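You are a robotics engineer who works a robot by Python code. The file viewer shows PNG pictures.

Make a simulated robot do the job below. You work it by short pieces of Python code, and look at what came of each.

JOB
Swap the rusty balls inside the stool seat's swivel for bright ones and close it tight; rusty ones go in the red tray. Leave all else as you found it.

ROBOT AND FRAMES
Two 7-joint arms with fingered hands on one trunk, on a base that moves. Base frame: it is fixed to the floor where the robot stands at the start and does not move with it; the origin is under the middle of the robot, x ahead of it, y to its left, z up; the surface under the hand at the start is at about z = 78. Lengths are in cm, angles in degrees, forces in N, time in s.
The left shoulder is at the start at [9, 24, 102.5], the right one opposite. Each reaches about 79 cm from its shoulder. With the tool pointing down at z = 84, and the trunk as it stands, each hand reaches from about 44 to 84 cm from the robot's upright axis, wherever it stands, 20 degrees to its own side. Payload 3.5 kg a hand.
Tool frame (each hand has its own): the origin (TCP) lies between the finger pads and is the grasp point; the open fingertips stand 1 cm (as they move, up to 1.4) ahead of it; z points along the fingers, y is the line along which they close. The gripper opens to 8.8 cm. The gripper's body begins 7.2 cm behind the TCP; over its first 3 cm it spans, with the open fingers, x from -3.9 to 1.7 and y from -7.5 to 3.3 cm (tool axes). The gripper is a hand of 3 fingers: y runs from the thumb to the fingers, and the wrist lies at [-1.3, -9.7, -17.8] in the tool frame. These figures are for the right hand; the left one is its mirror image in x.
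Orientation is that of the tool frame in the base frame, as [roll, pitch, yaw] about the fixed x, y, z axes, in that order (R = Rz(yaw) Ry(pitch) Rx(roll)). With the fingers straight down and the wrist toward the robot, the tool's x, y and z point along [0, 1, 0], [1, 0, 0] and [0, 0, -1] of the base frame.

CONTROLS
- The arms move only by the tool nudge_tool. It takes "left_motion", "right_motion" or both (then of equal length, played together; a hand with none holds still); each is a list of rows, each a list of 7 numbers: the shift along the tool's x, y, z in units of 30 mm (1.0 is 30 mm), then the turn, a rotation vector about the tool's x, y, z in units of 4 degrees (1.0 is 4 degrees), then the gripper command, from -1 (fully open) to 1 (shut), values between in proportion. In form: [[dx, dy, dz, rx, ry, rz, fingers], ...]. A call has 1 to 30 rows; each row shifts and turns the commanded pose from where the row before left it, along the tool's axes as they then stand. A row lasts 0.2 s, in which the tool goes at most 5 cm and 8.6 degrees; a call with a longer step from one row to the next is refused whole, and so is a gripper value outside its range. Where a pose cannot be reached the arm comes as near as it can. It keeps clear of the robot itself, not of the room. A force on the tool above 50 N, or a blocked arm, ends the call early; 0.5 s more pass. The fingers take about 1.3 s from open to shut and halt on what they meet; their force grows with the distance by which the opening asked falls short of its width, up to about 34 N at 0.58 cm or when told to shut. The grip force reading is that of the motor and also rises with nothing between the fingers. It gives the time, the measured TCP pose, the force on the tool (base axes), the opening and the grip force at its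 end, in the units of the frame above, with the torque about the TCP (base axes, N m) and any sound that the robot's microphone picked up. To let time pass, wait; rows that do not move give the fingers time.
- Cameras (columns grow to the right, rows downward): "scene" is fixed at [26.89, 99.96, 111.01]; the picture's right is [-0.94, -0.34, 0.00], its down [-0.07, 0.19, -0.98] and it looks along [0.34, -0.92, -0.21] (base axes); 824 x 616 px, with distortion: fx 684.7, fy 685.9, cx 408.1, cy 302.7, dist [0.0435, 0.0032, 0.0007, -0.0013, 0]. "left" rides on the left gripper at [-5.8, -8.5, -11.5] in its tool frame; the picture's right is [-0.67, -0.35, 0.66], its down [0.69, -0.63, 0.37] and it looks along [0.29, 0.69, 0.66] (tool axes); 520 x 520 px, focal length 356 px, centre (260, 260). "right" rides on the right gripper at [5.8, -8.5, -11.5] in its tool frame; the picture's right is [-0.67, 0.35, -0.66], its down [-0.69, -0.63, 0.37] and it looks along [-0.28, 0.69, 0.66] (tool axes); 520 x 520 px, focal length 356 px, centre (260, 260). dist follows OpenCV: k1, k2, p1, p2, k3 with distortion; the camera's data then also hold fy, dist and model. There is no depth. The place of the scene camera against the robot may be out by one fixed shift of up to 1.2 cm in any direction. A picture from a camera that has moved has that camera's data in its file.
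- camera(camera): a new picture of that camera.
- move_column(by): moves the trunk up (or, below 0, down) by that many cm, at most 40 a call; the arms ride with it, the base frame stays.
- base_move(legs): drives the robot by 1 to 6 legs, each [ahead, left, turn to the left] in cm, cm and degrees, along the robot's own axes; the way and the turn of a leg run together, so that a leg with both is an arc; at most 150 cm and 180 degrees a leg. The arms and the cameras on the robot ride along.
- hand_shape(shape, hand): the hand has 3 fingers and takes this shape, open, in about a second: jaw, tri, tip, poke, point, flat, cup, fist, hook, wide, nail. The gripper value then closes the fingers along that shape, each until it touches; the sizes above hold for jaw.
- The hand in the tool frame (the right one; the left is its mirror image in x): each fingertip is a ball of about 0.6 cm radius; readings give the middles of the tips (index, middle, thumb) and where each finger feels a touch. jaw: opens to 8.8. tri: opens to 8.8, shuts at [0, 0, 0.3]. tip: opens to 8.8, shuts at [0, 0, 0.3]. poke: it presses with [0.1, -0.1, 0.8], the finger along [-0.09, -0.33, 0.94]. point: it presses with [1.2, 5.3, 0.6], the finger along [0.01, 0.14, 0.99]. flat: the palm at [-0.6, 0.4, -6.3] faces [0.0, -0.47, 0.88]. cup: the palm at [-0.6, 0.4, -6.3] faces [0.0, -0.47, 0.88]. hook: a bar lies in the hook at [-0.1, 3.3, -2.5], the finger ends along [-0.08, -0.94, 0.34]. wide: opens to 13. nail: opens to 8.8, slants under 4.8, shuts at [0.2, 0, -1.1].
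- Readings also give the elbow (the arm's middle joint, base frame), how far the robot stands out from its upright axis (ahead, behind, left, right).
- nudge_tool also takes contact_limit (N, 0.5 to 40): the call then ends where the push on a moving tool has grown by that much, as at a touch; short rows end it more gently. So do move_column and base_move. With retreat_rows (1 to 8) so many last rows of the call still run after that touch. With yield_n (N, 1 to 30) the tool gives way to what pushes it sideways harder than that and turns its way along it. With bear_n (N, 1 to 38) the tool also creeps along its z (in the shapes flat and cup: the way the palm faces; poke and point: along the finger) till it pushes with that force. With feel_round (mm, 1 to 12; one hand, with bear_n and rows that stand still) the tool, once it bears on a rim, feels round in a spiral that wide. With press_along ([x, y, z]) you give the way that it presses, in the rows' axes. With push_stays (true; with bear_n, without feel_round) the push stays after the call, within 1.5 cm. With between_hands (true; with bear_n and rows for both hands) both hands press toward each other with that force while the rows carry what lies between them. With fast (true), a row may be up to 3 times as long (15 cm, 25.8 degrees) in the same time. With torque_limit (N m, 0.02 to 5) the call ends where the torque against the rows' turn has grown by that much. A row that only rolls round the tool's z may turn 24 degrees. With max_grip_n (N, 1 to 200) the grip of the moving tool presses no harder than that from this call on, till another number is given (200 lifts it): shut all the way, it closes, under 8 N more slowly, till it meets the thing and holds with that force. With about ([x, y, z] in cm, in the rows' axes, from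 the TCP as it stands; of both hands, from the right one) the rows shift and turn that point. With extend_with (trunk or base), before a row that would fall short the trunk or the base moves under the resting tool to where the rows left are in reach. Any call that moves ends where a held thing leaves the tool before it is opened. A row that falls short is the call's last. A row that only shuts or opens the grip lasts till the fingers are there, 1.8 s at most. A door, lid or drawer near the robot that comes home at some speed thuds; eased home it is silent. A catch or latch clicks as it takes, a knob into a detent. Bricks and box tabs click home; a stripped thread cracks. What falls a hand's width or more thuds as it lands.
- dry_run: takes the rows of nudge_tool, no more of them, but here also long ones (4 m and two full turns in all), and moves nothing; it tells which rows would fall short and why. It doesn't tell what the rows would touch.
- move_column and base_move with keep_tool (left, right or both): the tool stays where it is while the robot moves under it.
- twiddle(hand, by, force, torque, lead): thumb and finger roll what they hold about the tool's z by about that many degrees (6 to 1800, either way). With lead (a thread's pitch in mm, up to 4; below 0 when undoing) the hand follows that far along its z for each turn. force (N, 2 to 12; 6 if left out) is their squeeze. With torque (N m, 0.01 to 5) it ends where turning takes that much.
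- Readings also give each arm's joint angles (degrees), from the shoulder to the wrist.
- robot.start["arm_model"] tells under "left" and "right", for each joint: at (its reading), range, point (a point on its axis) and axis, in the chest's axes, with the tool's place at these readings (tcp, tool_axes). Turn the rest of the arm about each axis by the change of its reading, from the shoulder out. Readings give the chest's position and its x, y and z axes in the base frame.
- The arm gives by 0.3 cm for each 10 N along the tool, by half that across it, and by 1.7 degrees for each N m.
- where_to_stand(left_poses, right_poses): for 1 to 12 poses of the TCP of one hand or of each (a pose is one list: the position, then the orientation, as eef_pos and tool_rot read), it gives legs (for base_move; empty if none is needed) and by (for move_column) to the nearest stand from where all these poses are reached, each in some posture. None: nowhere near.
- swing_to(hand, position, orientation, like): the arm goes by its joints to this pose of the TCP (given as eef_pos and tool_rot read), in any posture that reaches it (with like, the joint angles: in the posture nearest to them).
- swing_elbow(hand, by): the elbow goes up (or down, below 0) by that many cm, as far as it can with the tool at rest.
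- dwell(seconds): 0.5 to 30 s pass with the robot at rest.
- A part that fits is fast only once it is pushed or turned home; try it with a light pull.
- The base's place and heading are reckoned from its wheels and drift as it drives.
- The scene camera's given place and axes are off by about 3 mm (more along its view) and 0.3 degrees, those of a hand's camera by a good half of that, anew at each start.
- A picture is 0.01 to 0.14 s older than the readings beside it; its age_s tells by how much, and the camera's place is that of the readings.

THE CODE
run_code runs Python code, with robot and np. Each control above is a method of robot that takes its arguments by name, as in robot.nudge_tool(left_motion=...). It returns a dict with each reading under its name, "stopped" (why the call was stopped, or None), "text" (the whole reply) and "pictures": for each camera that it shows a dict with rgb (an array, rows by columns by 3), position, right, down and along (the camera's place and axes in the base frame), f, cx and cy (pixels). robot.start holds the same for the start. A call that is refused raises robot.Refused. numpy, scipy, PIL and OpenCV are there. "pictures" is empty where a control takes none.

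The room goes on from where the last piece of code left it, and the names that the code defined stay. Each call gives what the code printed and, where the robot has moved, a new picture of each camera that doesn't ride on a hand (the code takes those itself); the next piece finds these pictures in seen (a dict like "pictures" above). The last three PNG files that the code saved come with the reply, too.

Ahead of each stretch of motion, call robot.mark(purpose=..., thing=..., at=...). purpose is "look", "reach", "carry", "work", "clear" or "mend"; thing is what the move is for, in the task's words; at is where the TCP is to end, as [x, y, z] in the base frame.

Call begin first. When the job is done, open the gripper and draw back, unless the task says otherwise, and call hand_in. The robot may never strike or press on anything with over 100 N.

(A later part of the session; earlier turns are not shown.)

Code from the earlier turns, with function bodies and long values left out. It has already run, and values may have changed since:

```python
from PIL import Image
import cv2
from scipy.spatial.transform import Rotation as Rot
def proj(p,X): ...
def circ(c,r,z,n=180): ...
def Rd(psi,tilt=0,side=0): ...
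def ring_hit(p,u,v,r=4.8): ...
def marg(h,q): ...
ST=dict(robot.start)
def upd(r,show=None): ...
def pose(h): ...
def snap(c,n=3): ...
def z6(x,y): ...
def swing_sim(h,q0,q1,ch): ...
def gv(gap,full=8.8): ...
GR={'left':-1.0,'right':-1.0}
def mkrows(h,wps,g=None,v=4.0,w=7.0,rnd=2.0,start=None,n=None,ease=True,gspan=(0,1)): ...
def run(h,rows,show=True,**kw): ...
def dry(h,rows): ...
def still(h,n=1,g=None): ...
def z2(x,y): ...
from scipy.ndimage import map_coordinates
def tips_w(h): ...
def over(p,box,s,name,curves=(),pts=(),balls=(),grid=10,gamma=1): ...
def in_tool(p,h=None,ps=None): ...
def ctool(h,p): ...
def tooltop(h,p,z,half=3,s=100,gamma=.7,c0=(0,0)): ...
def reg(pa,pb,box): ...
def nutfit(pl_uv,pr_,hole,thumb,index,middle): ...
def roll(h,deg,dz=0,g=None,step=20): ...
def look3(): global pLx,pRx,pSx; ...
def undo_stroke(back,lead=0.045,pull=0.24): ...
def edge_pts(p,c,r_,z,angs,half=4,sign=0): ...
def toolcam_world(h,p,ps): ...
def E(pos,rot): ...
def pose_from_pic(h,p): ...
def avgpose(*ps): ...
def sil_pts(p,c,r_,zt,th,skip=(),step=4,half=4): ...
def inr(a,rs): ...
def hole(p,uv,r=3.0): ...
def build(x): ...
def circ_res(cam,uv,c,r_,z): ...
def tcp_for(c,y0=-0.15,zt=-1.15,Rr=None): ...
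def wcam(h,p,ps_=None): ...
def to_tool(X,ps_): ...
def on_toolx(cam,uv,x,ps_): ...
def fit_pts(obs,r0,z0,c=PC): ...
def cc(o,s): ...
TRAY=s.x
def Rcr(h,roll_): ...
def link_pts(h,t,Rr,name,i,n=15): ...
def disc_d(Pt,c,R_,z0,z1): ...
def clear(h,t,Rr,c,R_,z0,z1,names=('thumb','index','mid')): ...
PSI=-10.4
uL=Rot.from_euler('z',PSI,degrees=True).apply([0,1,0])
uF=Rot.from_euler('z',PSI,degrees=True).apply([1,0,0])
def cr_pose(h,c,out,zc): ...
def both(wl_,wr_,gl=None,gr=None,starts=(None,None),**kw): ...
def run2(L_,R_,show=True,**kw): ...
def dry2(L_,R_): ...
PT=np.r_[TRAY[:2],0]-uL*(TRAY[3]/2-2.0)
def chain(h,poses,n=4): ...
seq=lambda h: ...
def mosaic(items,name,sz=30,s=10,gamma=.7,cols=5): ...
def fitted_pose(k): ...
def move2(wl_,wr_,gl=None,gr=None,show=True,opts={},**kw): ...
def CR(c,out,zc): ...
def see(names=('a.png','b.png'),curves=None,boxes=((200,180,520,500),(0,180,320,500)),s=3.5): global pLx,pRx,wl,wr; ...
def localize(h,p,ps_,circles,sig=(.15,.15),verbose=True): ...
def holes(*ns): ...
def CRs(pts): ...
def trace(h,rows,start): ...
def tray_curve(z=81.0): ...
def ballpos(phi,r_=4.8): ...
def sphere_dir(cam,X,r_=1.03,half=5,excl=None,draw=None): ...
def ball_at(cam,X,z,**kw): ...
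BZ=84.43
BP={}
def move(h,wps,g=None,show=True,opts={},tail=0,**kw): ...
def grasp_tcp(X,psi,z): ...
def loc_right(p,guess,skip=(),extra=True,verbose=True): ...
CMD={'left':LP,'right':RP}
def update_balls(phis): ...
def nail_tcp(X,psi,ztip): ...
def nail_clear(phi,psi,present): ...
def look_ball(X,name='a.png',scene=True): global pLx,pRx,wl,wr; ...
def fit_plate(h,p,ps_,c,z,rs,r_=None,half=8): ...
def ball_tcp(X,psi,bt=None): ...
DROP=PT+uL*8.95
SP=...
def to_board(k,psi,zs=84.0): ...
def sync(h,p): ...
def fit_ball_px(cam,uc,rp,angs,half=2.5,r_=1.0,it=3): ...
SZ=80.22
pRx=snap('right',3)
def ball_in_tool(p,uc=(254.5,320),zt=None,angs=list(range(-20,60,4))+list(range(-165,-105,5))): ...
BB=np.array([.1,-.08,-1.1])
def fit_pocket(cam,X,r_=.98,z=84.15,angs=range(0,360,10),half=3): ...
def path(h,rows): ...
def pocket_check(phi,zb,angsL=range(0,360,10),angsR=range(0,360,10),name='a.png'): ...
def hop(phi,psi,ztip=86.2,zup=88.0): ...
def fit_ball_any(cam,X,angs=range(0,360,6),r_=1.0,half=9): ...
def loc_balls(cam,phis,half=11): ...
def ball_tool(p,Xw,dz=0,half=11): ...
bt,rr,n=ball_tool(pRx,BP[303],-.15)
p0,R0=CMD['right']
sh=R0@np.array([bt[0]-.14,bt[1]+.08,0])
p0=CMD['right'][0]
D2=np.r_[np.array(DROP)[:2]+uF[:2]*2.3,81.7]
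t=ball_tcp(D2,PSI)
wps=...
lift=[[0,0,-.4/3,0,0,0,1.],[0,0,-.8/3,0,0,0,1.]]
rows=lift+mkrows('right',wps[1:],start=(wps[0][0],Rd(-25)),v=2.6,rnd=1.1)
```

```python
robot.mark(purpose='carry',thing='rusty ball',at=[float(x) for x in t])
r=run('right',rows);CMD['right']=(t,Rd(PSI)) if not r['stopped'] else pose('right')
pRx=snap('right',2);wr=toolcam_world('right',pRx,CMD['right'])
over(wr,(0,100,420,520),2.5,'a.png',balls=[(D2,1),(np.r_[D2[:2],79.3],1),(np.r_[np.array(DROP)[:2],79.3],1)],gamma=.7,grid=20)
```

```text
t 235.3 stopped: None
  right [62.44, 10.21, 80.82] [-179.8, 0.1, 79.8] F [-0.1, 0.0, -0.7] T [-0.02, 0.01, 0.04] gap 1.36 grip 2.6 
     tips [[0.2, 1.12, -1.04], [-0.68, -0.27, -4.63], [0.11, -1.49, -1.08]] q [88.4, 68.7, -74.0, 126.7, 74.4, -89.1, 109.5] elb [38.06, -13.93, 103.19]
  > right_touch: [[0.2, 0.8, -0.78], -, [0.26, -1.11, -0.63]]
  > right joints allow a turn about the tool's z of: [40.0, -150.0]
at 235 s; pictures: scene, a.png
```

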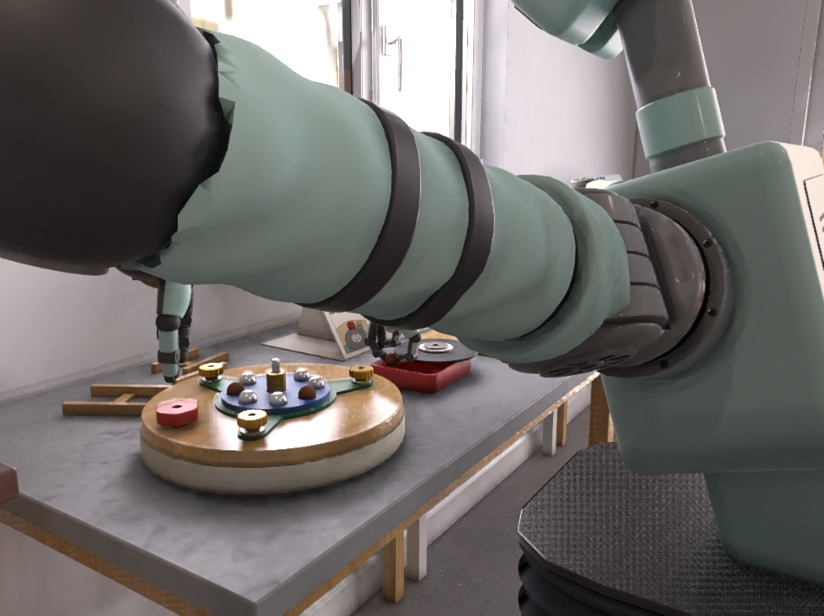

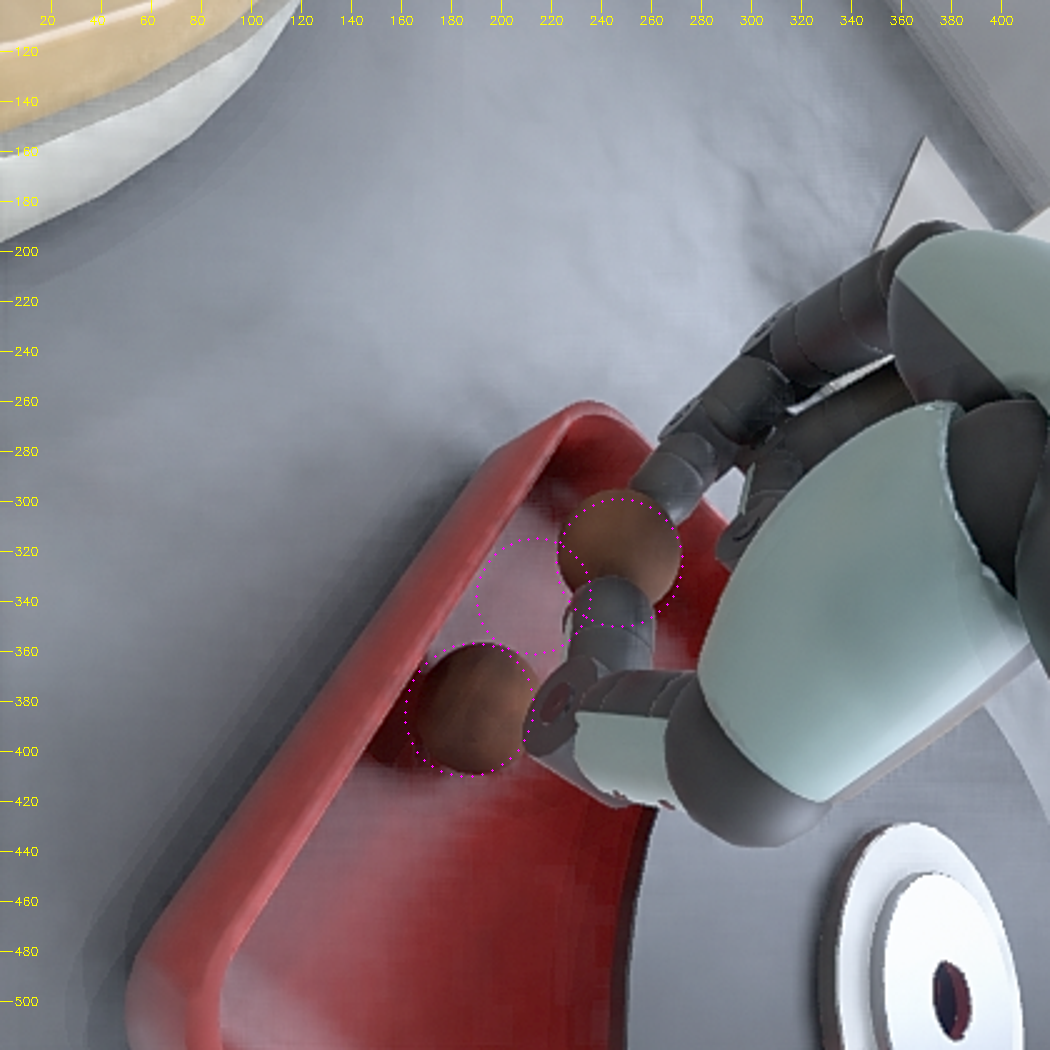

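```python
robot.mark(purpose='clear',thing='rusty ball',at=[float(x) for x in CMD['right'][0]])
r=run('right',still('right',1,gv(3.0)))
pRx=snap('right',1);wr=toolcam_world('right',pRx,CMD['right']);A_=over(wr,(60,220,360,520),2.5,None,gamma=.7,grid=20)
GT=np.array([.14,-.1,-1.05])
def board_wps(k,psi=20,up=1.6):
    t=ball_tcp(SP[k],psi,GT)+[0,0,up];p0,R0=CMD['right']
    return [(p0+[0,0,3.2],R0),([t[0]+4,t[1]+5,84.8],Rd(psi)),(t+[0,0,1.8],Rd(psi)),(t,Rd(psi))]
wps=board_wps(2);rows=mkrows('right',wps,start=CMD['right'],v=3.4,rnd=1.2)
d_=dry('right',rows);print(path('right',rows).round(2))
Image.fromarray(A_).save('a.png')
```

```text
t 236.5 stopped: None
  right [62.44, 10.19, 80.78] [-179.8, 0.1, 79.8] F [-0.6, -0.1, 0.3] T [-0.01, 0.0, -0.04] gap 2.94 grip 0.1 
     tips [[0.06, 2.1, -0.94], [-0.82, -0.28, -3.96], [0.1, -2.22, -1.09]] q [88.3, 68.7, -74.0, 126.6, 74.3, -89.0, 109.4] elb [38.06, -13.93, 103.19]
  > right joints allow a turn about the tool's z of: [40.0, -150.0]
DRY 15 every row is in reach
right fingertips at the last pose, as now bent (base frame): [[44.1, -13.6, 81.7], [42.1, -15.3, 84.7], [40.0, -15.1, 81.8]]
[[ 62.42  10.27  81.5 ]
 [ 62.29  10.11  83.17]
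 [ 61.08   8.66  84.09]
 [ 59.06   6.24  84.2 ]
 [ 57.03   3.8   84.3 ]
 [ 54.99   1.36  84.39]
 [ 52.96  -1.08  84.48]
 [ 50.92  -3.52  84.58]
 [ 48.88  -5.96  84.67]
 [ 46.85  -8.4   84.73]
 [ 44.95 -10.73  84.19]
 [ 43.34 -12.75  83.29]
 [ 42.32 -14.03  82.28]
 [ 42.06 -14.35  81.2 ]
 [ 42.02 -14.4   80.77]]
at 237 s; pictures: scene, a.png
```

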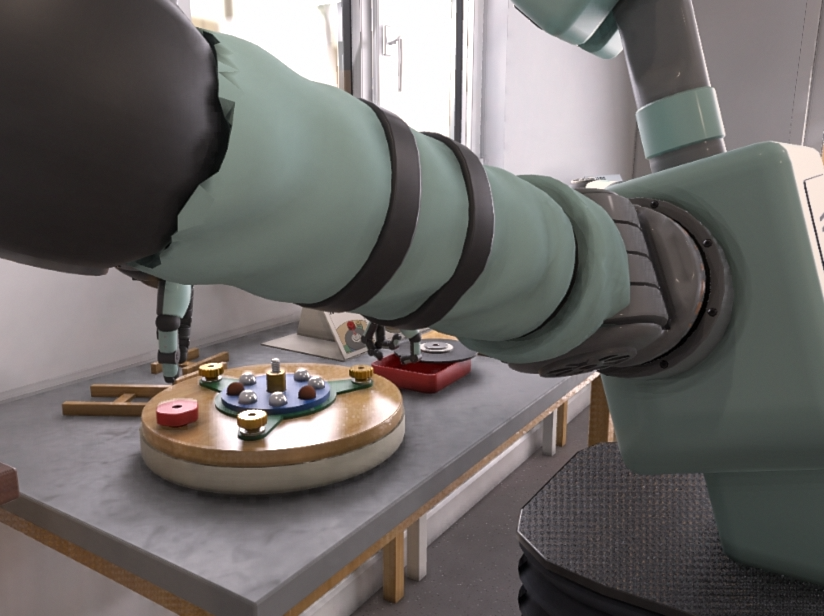

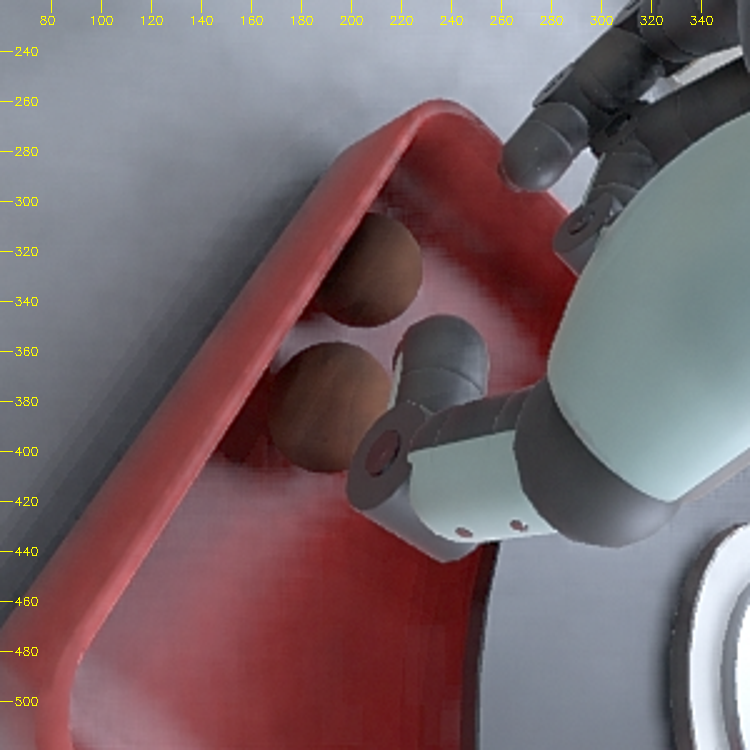

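```python
robot.mark(purpose='reach',thing='bright ball',at=[float(x) for x in ball_tcp(SP[2],20,GT)])
r=move('right',wps,v=3.4,rnd=1.2)
pRx=snap('right',3);wr=toolcam_world('right',pRx,CMD['right']);print(CMD['right'][0],pose_from_pic('right',pRx)[0])
def spare_fit(k,angs):
    d,al,n=fit_ball_any(wr,SP[k],angs=range(10,170,5),half=9);uc=proj(wr,wr['position']+10*d)[0]
    f_=fit_ball_px(wr,uc,al,angs,half=2.0);print(k,uc,f_[0].round(2),f_[3],round(f_[4],2));return f_
f2=spare_fit(2,list(range(-115,25,5)));f3=spare_fit(3,list(range(-110,110,5)))
over(wr,(130,230,430,520),3.5,'a.png',balls=[(SP[k],1.0) for k in(2,3,4)]+[(f2[0],1),(f3[0],1)],gamma=.8,grid=20)
```

```text
t 240.6 stopped: None
  right [42.09, -14.46, 80.68] [-180.0, -0.1, 109.8] F [0.4, 0.9, -0.9] T [0.01, -0.02, 0.01] gap 2.96 grip 0.1 
     tips [[0.06, 2.1, -0.94], [-0.82, -0.28, -3.96], [0.1, -2.22, -1.09]] q [82.8, 129.5, -98.2, 123.7, 141.2, -29.9, -44.0] elb [9.33, -14.23, 114.32]
  > right joints allow a turn about the tool's z of: [10.0, -60.0]
[ 42.02 -14.4   80.77] [ 42.19 -14.47  80.93]
2 [225.51 329.26] [ 41.6  -14.15  80.28] 25 0.1
3 [345.5  389.88] [ 45.17 -19.71  81.48] 16 0.71
at 241 s; pictures: scene, a.png
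```

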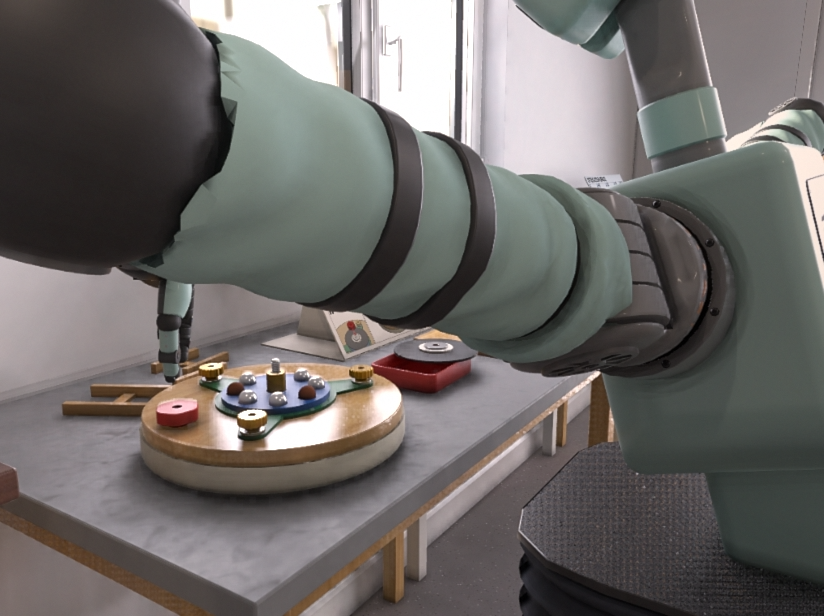

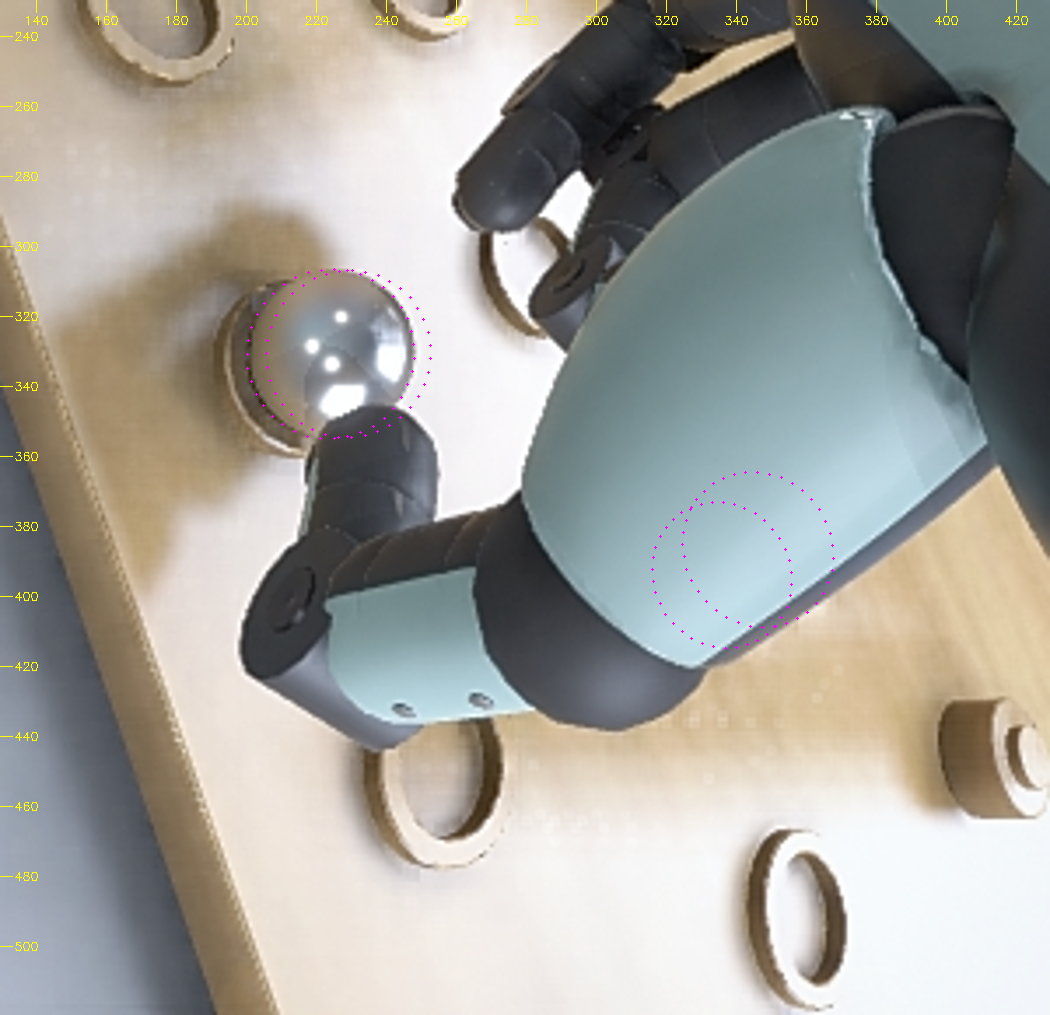

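```python
def down_to_spare(f_,psi=20):
    X=wr['position']+f_[1]*(SZ+.03-wr['position'][2])/f_[1][2]
    t=ball_tcp(X,psi,GT);p0=CMD['right'][0];print(X,t)
    r=move('right',[(np.r_[t[:2],p0[2]-.45],Rd(psi)),(t,Rd(psi))],opts=dict(contact_limit=2),v=.6,rnd=.2)
    return check_spare()
def check_spare():
    global pRx
    pRx=snap('right',3);ct=toolcam_world('right',pRx,(np.zeros(3),np.eye(3)))
    d,al,n=fit_ball_any(ct,GT,angs=range(0,360,5),half=6);uc=proj(ct,ct['position']+10*d)[0]
    ft=fit_ball_px(ct,uc,25/356,list(range(-115,-50,5))+list(range(0,90,5)));print('ball in tool',ft[0].round(2),ft[3],round(ft[4],2),'at z-1.05',(ct['position']+ft[1]*(-1.05-ct['position'][2])/ft[1][2]).round(2),pose_from_pic('right',pRx)[0])
    over(ct,(170,235,340,405),4,'a.png',balls=[(ft[0],1.0)]+[(np.array(x),.55) for x in np.array(ST['right_fingertips'])[[0,2]]],gamma=.7)
    return ft
ft=down_to_spare(f2)
```

```text
[ 41.62 -14.16  80.25] [ 41.76 -14.26  79.2 ]
t 241.7 stopped: None
  right [41.87, -14.22, 79.24] [-180.0, -0.1, 109.8] F [0.1, -0.3, 1.0] T [0.01, 0.0, 0.0] gap 2.96 grip 0.1 
     tips [[0.06, 2.1, -0.94], [-0.82, -0.28, -3.96], [0.1, -2.22, -1.09]] q [83.1, 128.2, -101.6, 123.6, 141.1, -26.7, -47.4] elb [9.89, -14.32, 113.65]
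  > right joints allow a turn about the tool's z of: [10.0, -60.0]
ball in tool [ 0.14  0.04 -1.07] 26 0.57 at z-1.05 [ 0.14  0.05 -1.05] [ 41.85 -14.3   79.26]
at 242 s; pictures: scene, a.png
```

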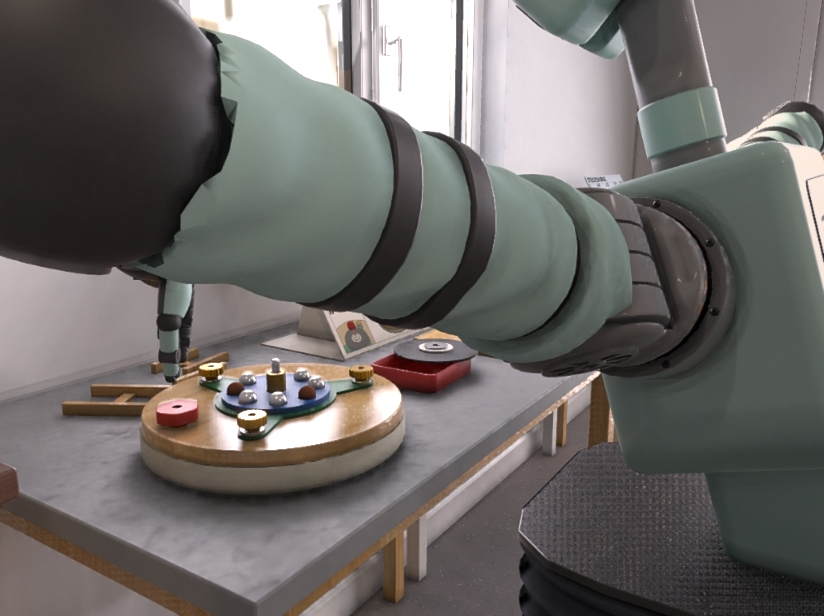

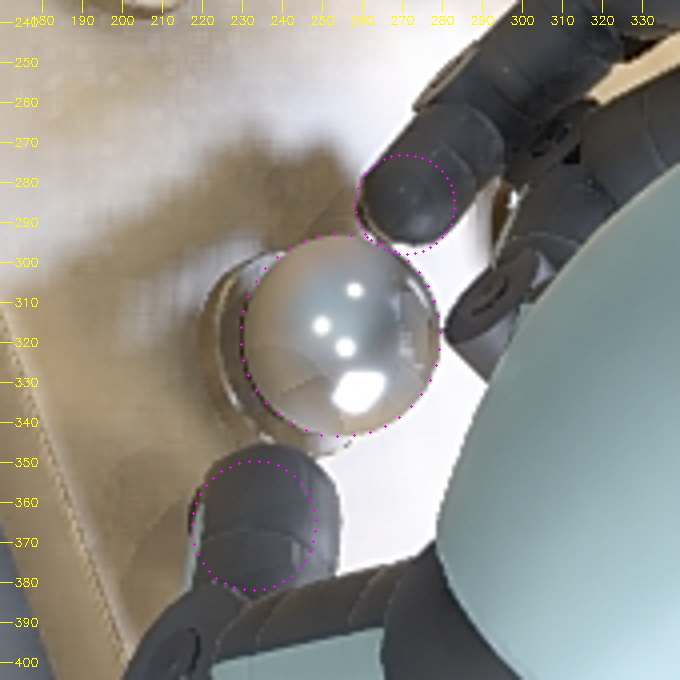

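```python
r=run('right',still('right',1,gv(2.7))+still('right',1,1.0)+still('right',2,1.0),max_grip_n=5)
ft=check_spare()
sync('right',pRx);print(CMD['right'][0],Rot.from_matrix(CMD['right'][1]).as_euler('xyz',degrees=True))
pLx=snap('left',3);wl=toolcam_world('left',pLx,CMD['left'])
for phi in(33,78,123,168,213,258,348):
    a=ball_at(wl,BP[phi],BZ,r_=1.0);print(phi,(a[0]-BP[phi]).round(2),a[2])
def carry_wps(X,psi,via,zb=86.0):
    p0,R0=CMD['right'];t=ball_tcp([X[0],X[1],zb],psi,BB);y0=20
    return [(p0+[0,0,3.0],Rd(y0)),(p0+[3,5,7.2],Rd(y0+(psi-y0)*.1)),(np.r_[t[:2]+via[:2],via[2]],Rd(psi+(y0-psi)*.1)),(t+[0,0,via[3]],Rd(psi)),(t,Rd(psi))]
wps=carry_wps([69.92,30.45],-25,np.array([-1.5,-5,87.8,2.4]))
rows=mkrows('right',wps,start=CMD['right'],v=3.2,rnd=1.3);dry('right',rows);print(path('right',rows).round(2))
```

```text
t 243.4 stopped: None
  right [41.88, -14.22, 79.26] [-180.0, -0.1, 109.8] F [0.6, 0.4, -0.5] T [0.02, 0.01, 0.01] gap 1.56 grip 5.2 
     tips [[0.22, 1.36, -1.08], [-0.7, -0.31, -4.46], [0.27, -1.6, -1.2]] q [83.0, 128.2, -101.5, 123.6, 141.0, -26.7, -47.3] elb [9.89, -14.32, 113.65]
  > right_touch: [[0.25, 0.85, -1.04], -, [0.17, -1.06, -1.07]]
  > right joints allow a turn about the tool's z of: [10.0, -60.0]
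ball in tool [ 0.43 -0.37 -1.49] 25 0.52 at z-1.05 [ 0.21 -0.02 -1.05] [ 41.85 -14.3   79.28]
[ 41.83 -14.26  79.25] [-179.98   -0.04  109.82]
33 [-0.16  0.15  0.  ] 29
78 [0.03 0.18 0.  ] 26
123 [-0.    0.18  0.  ] 25
168 [-0.01  0.15 -0.  ] 29
213 [-0.09  0.32 -0.  ] 29
258 [0.01 0.16 0.  ] 23
348 [-0.11  0.18  0.  ] 16
DRY 24 every row is in reach
right fingertips at the last pose, as now bent (base frame): [[71.0, 30.1, 85.8], [69.2, 30.0, 89.2], [68.4, 31.3, 85.9]]
[[ 41.84 -14.25  79.66]
 [ 41.87 -14.19  80.84]
 [ 42.19 -13.67  82.46]
 [ 43.12 -12.11  84.05]
 [ 44.37 -10.05  85.7 ]
 [ 45.96  -7.61  86.49]
 [ 47.75  -4.99  86.61]
 [ 49.54  -2.37  86.72]
 [ 51.33   0.26  86.82]
 [ 53.12   2.88  86.92]
 [ 54.92   5.51  87.02]
 [ 56.71   8.13  87.13]
 [ 58.5   10.76  87.23]
 [ 60.29  13.38  87.33]
 [ 62.09  16.01  87.44]
 [ 63.88  18.63  87.54]
 [ 65.64  21.22  87.64]
 [ 67.32  23.68  87.73]
 [ 68.59  26.05  87.7 ]
 [ 69.33  28.25  87.48]
 [ 69.77  29.72  86.94]
 [ 69.92  30.21  85.97]
 [ 69.94  30.31  85.18]
 [ 69.95  30.33  84.9 ]]
at 243 s; pictures: scene, a.png
```

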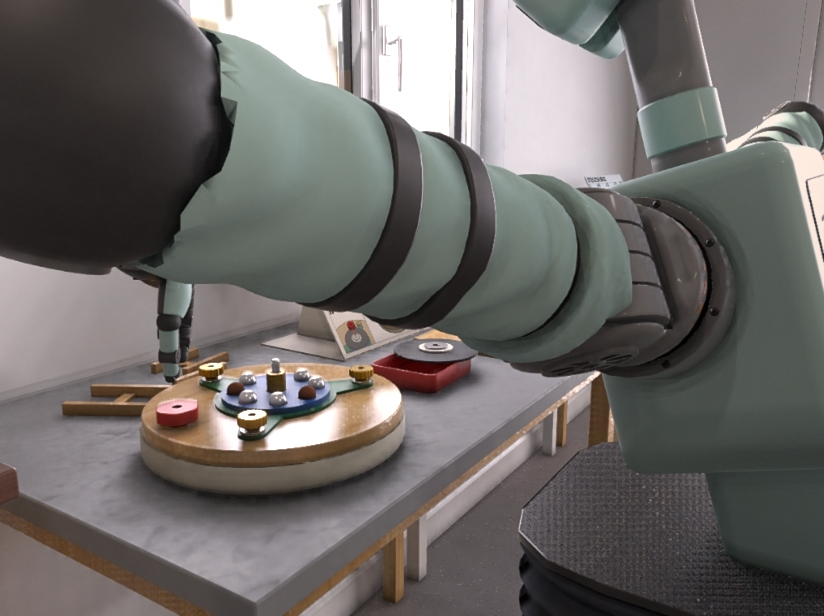

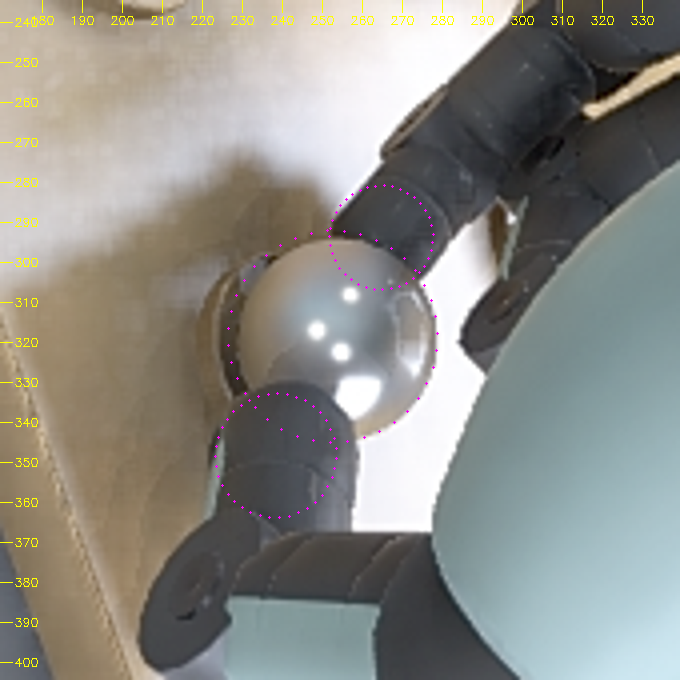

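```python
BB=np.array([.18,-.07,-1.08])
t=np.array([70.0,30.2,84.9]);X=t+Rd(-25)@BB
wps=carry_wps(X,-25,np.array([-1.5,-5,87.8,2.4]))
robot.mark(purpose='carry',thing='bright ball',at=[70.0,30.2,83.7])
r=move('right',wps,v=3.2,rnd=1.3)
look_ball(X)
print(CMD['right'][0],pose_from_pic('right',pRx)[0])
Image.fromarray(pRx['rgb']).save('b.png')
```

```text
t 249.2 stopped: None
  right [69.85, 30.45, 84.78] [-180.0, 0.0, 65.3] F [0.3, 1.1, -1.2] T [-0.01, -0.04, 0.04] gap 1.56 grip 5.4 
     tips [[0.16, 1.27, -0.92], [-0.71, -0.19, -4.82], [0.2, -1.54, -1.18]] q [106.2, 25.7, -75.5, 93.6, 93.6, -117.5, 140.4] elb [50.8, 5.96, 103.97]
  > right_touch: [[0.23, 0.88, -1.04], -, [0.15, -1.07, -1.13]]
  > right joints allow a turn about the tool's z of: [40.0, -170.0]
[70.   30.2  84.92] [69.88 30.33 84.74]
at 249 s; pictures: scene, a.png, b.png
```

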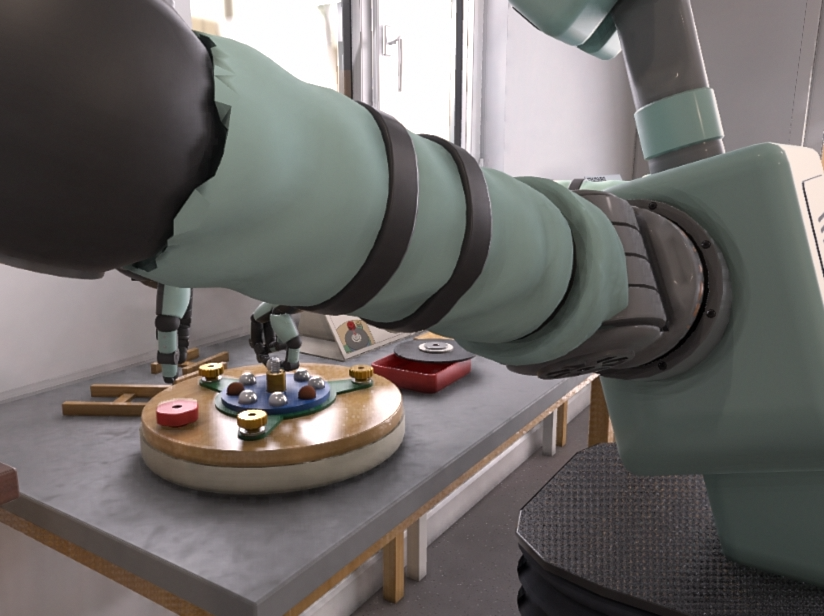

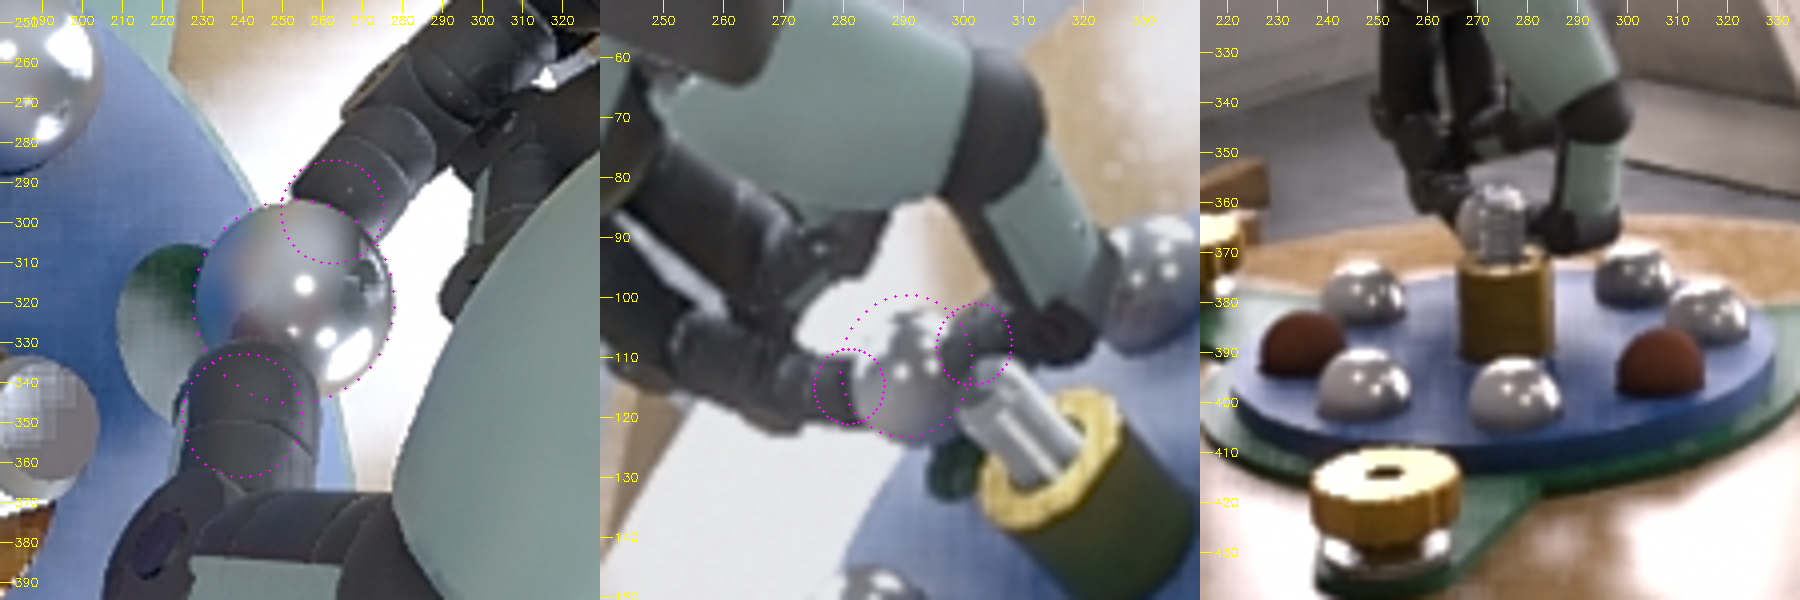

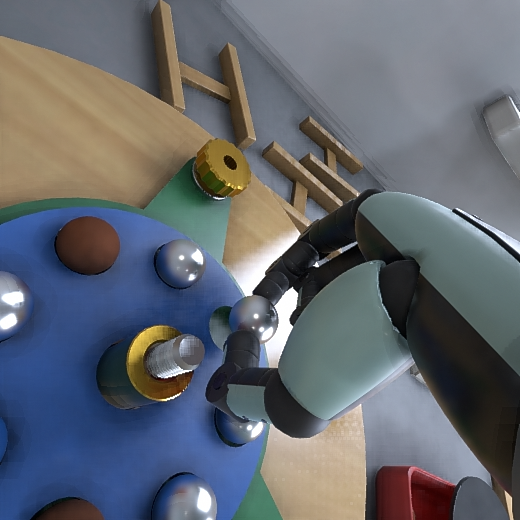

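```python
def pocket_rel(phi,angs,name='a.png',half=6):
    ps_=avgpose(pose('right'),pose_from_pic('right',pRx));ps_=(ps_[0],avgpose(ps_,CMD['right'])[1]);w_=toolcam_world('right',pRx,ps_)
    Xb=ps_[0]+ps_[1]@BB;c=np.r_[Xb[:2],BZ]
    # coarse search for the pocket's edge
    img=255*(pRx['rgb']/255.)**.7;gm=np.sqrt(sum(cv2.Sobel(cv2.GaussianBlur(img[:,:,k],(0,0),.7),cv2.CV_64F,a,1-a)**2 for k in range(3) for a in(0,1)));gm=np.minimum(gm,150)
    A=np.radians(list(angs));best=None
    for dx in np.arange(-.6,.61,.04):
        for dy in np.arange(-.6,.61,.04):
            U=proj(w_,np.stack([c[0]+dx+1.01*np.cos(A),c[1]+dy+1.01*np.sin(A),np.full(len(A),84.15)],1));v=map_coordinates(gm,[U[:,1],U[:,0]],order=1).mean()
            if best is None or v>best[0]: best=(v,dx,dy)
    c[:2]+=best[1:];cr=fit_pocket(w_,c,r_=1.01,angs=angs,half=2)
    print('hand',ps_[0].round(2),'ball',Xb.round(2),'pocket',cr,'shift',(cr[0]-Xb)[:2].round(2))
    over(w_,(185,270,305,390),7,name,curves=[circ(cr[0],cr[1],84.15,60)],balls=[(Xb,1)],gamma=.7)
    return np.r_[(cr[0]-Xb)[:2],0],Xb
sh,Xb=pocket_rel(303,range(25,175,5))
```

```text
hand [69.87 30.39 84.76] ball [69.88 30.58 85.84] pocket (array([69.93, 30.55, 84.43]), np.float64(1.0223385513035226), 29) shift [ 0.05 -0.03]
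at 249 s; pictures: a.png
```

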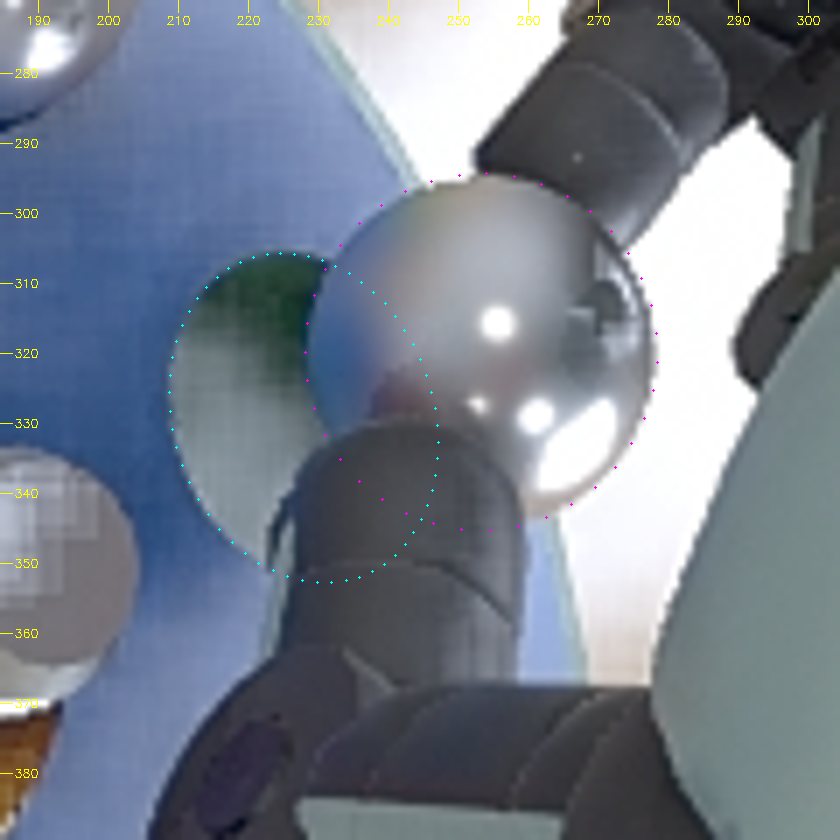

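```python
def seat_ball(sh,Xb,phi):
    t=CMD['right'][0]+sh+[0,0,84.82-Xb[2]]
    r=move('right',[(t,CMD['right'][1])],v=.4,opts=dict(contact_limit=1.5))
    robot.mark(purpose='clear',thing='bright ball',at=[float(x) for x in t])
    r=run('right',still('right',1,gv(3.0)))
    look_ball(BP[phi]);sync('right',pRx)
seat_ball(sh,Xb,303)
for phi in BP:
    a=ball_at(wl,BP[phi],BZ,r_=1.0);print(phi,BP[phi].round(2),(a[0]-BP[phi]).round(2),a[2])
print(ST['left_eef_pos'],pose_from_pic('left',pLx)[0],CMD['left'][0])
```

```text
t 250.3 stopped: None
  right [69.88, 30.29, 83.63] [-180.0, 0.0, 65.3] F [-0.2, 0.3, -0.2] T [0.02, 0.02, 0.0] gap 1.53 grip 5.4 
     tips [[0.24, 1.31, -1.12], [-0.71, -0.19, -4.82], [0.2, -1.54, -1.18]] q [105.0, 25.4, -76.1, 93.7, 92.0, -116.7, 140.4] elb [51.26, 5.92, 103.04]
  > right_touch: [[0.15, 0.92, -0.97], -, [0.2, -1.14, -1.13]]
  > right joints allow a turn about the tool's z of: [40.0, -170.0]
t 251.8 stopped: None
  right [69.92, 30.32, 83.59] [-180.0, 0.0, 65.3] F [0.1, 0.5, 0.0] T [0.0, -0.01, 0.02] gap 3.11 grip 0.1 
     tips [[0.12, 2.18, -1.0], [-0.75, -0.43, -3.95], [0.09, -2.29, -1.12]] q [105.0, 25.3, -76.1, 93.5, 91.9, -116.6, 140.3] elb [51.05, 5.79, 103.18]
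  > right_touch: [-, -, [-0.06, -1.92, -0.52]]
  > right joints allow a turn about the tool's z of: [40.0, -170.0]
33 [71.42 36.94 84.43] [-0.18  0.03  0.  ] 29
78 [68.39 38.86 84.43] [0.03 0.02 0.  ] 25
123 [64.97 38.29 84.43] [-0.02  0.03  0.  ] 28
168 [62.98 35.22 84.43] [-0.02  0.03 -0.  ] 28
213 [63.68 31.8  84.43] [-0.11  0.19 -0.  ] 25
258 [66.6  29.85 84.43] [-0.09  0.12  0.  ] 17
303 [69.92 30.57 84.43] [-0.37  0.5   0.  ] 14
348 [71.92 33.67 84.43] [-0.13  0.06  0.  ] 19
[65.86, 53.09, 92.87] [66.02 53.1  93.04] [65.92 53.09 92.91]
at 252 s; pictures: scene, a.png
```

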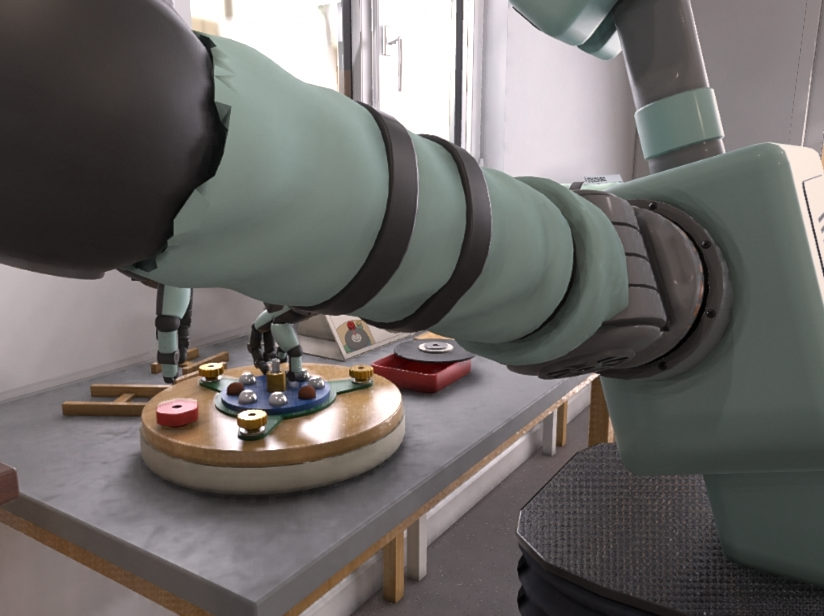

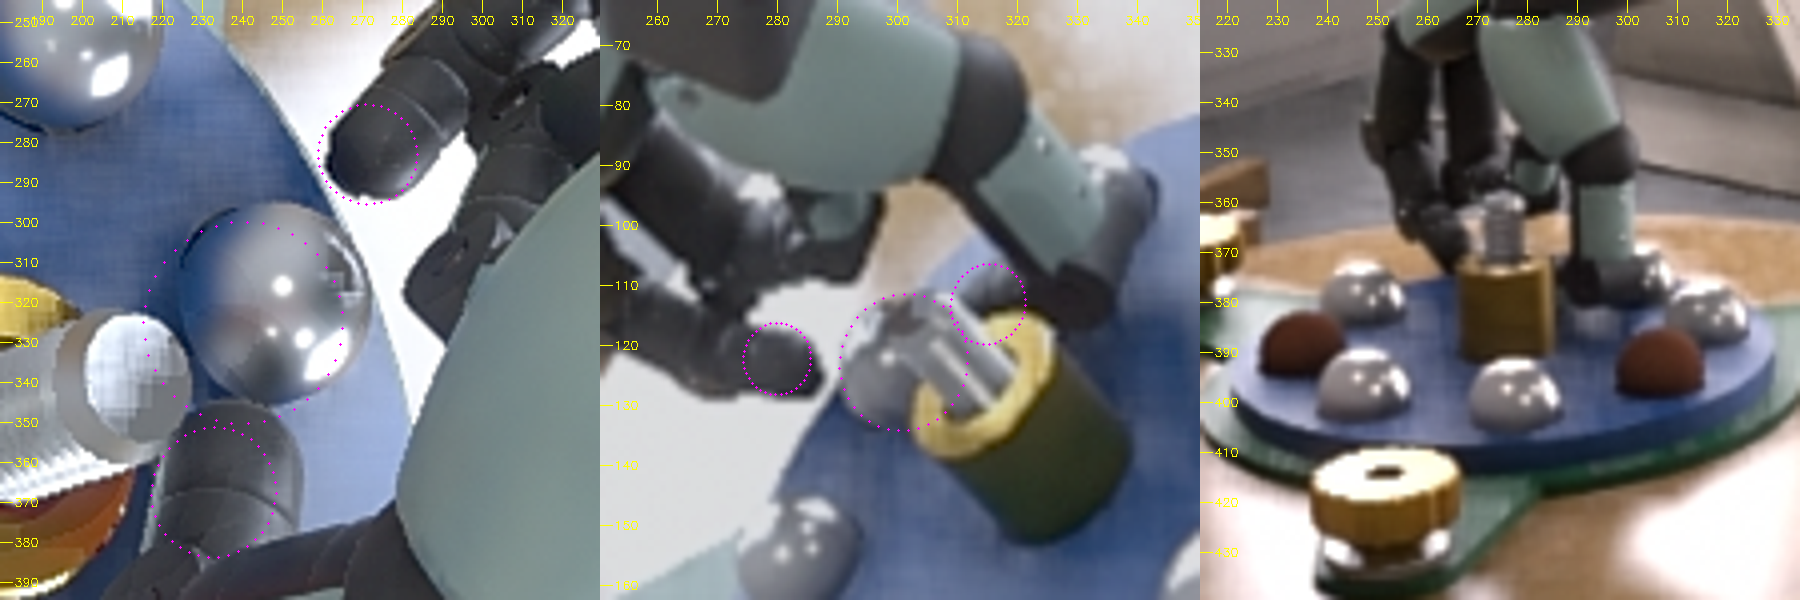

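```python
BP[168]=np.array([62.97,35.24,BZ]);BP[213]=np.array([63.66,31.85,BZ])
print([(psi,)+nail_clear(168,psi,BP) for psi in range(-48,-32,2)])
p0,R0=CMD['right'];t=nail_tcp(BP[168],-41,85.9)
wps=[(np.r_[p0[:2],87.6],Rd(-25)),(np.r_[(p0[:2]+t[:2])/2+[-.4,-.6],87.8],Rd(-33)),([t[0],t[1],87.4],Rd(-41)),(t,Rd(-41))]
rows=mkrows('right',wps,start=CMD['right'],v=2.2,rnd=.8);dry('right',rows+[[0,0,1.2/3,0,0,0,GR['right']]]);print(path('right',rows).round(2))
```

```text
[(-48, 0.22, 213), (-46, 0.31, 213), (-44, 0.41, 213), (-42, 0.5, 213), (-40, 0.55, 'sleeve'), (-38, 0.41, 'sleeve'), (-36, 0.26, 'sleeve'), (-34, 0.12, 'sleeve')]
DRY 10 every row is in reach
right fingertips at the last pose, as now bent (base frame): [[64.7, 33.8, 84.5], [62.2, 34.9, 87.5], [61.3, 36.6, 84.6]]
[[69.94 30.26 84.41]
 [69.93 30.26 86.25]
 [69.15 30.62 87.57]
 [67.28 31.5  87.74]
 [65.52 32.65 87.71]
 [64.   34.11 87.51]
 [63.09 34.99 86.63]
 [63.03 35.05 85.26]
 [63.03 35.05 84.73]]
at 252 s; pictures: scene
```

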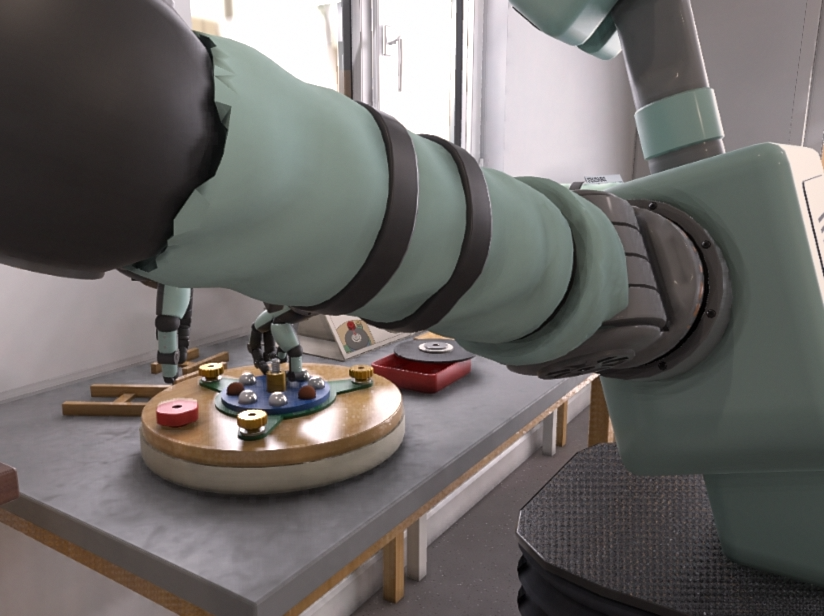

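```python
robot.mark(purpose='reach',thing='rusty ball',at=[float(x) for x in nail_tcp(BP[168],-41,84.8)])
r=move('right',wps,v=2.2,rnd=.8)
look_ball(BP[168]);print(CMD['right'][0],pose_from_pic('right',pRx)[0])
dz=(pose('right')[0][2]+pose_from_pic('right',pRx)[0][2]+CMD['right'][0][2])/3-CMD['right'][0][2]
bt,rr,n=ball_tool(pRx,BP[168],dz);print(dz,bt,rr,n)
Image.fromarray(pRx['rgb']).save('b.png')
```

```text
t 254.1 stopped: None
  right [62.89, 35.08, 84.69] [179.9, 0.0, 49.0] F [0.4, 0.5, 0.1] T [-0.03, 0.0, -0.02] gap 3.08 grip 0.1 
     tips [[0.14, 2.14, -1.08], [-0.75, -0.43, -3.95], [0.09, -2.29, -1.12]] q [123.6, 16.5, -90.9, 95.1, 115.6, -118.1, 172.2] elb [50.54, 13.09, 111.18]
  > right joints allow a turn about the tool's z of: [10.0, -200.0]
[63.03 35.05 84.73] [62.89 35.11 84.8 ]
0.010746394638829315 [ 0.04 -0.05  0.31] 0.9903875565586596 24
at 254 s; pictures: scene, a.png, b.png
```

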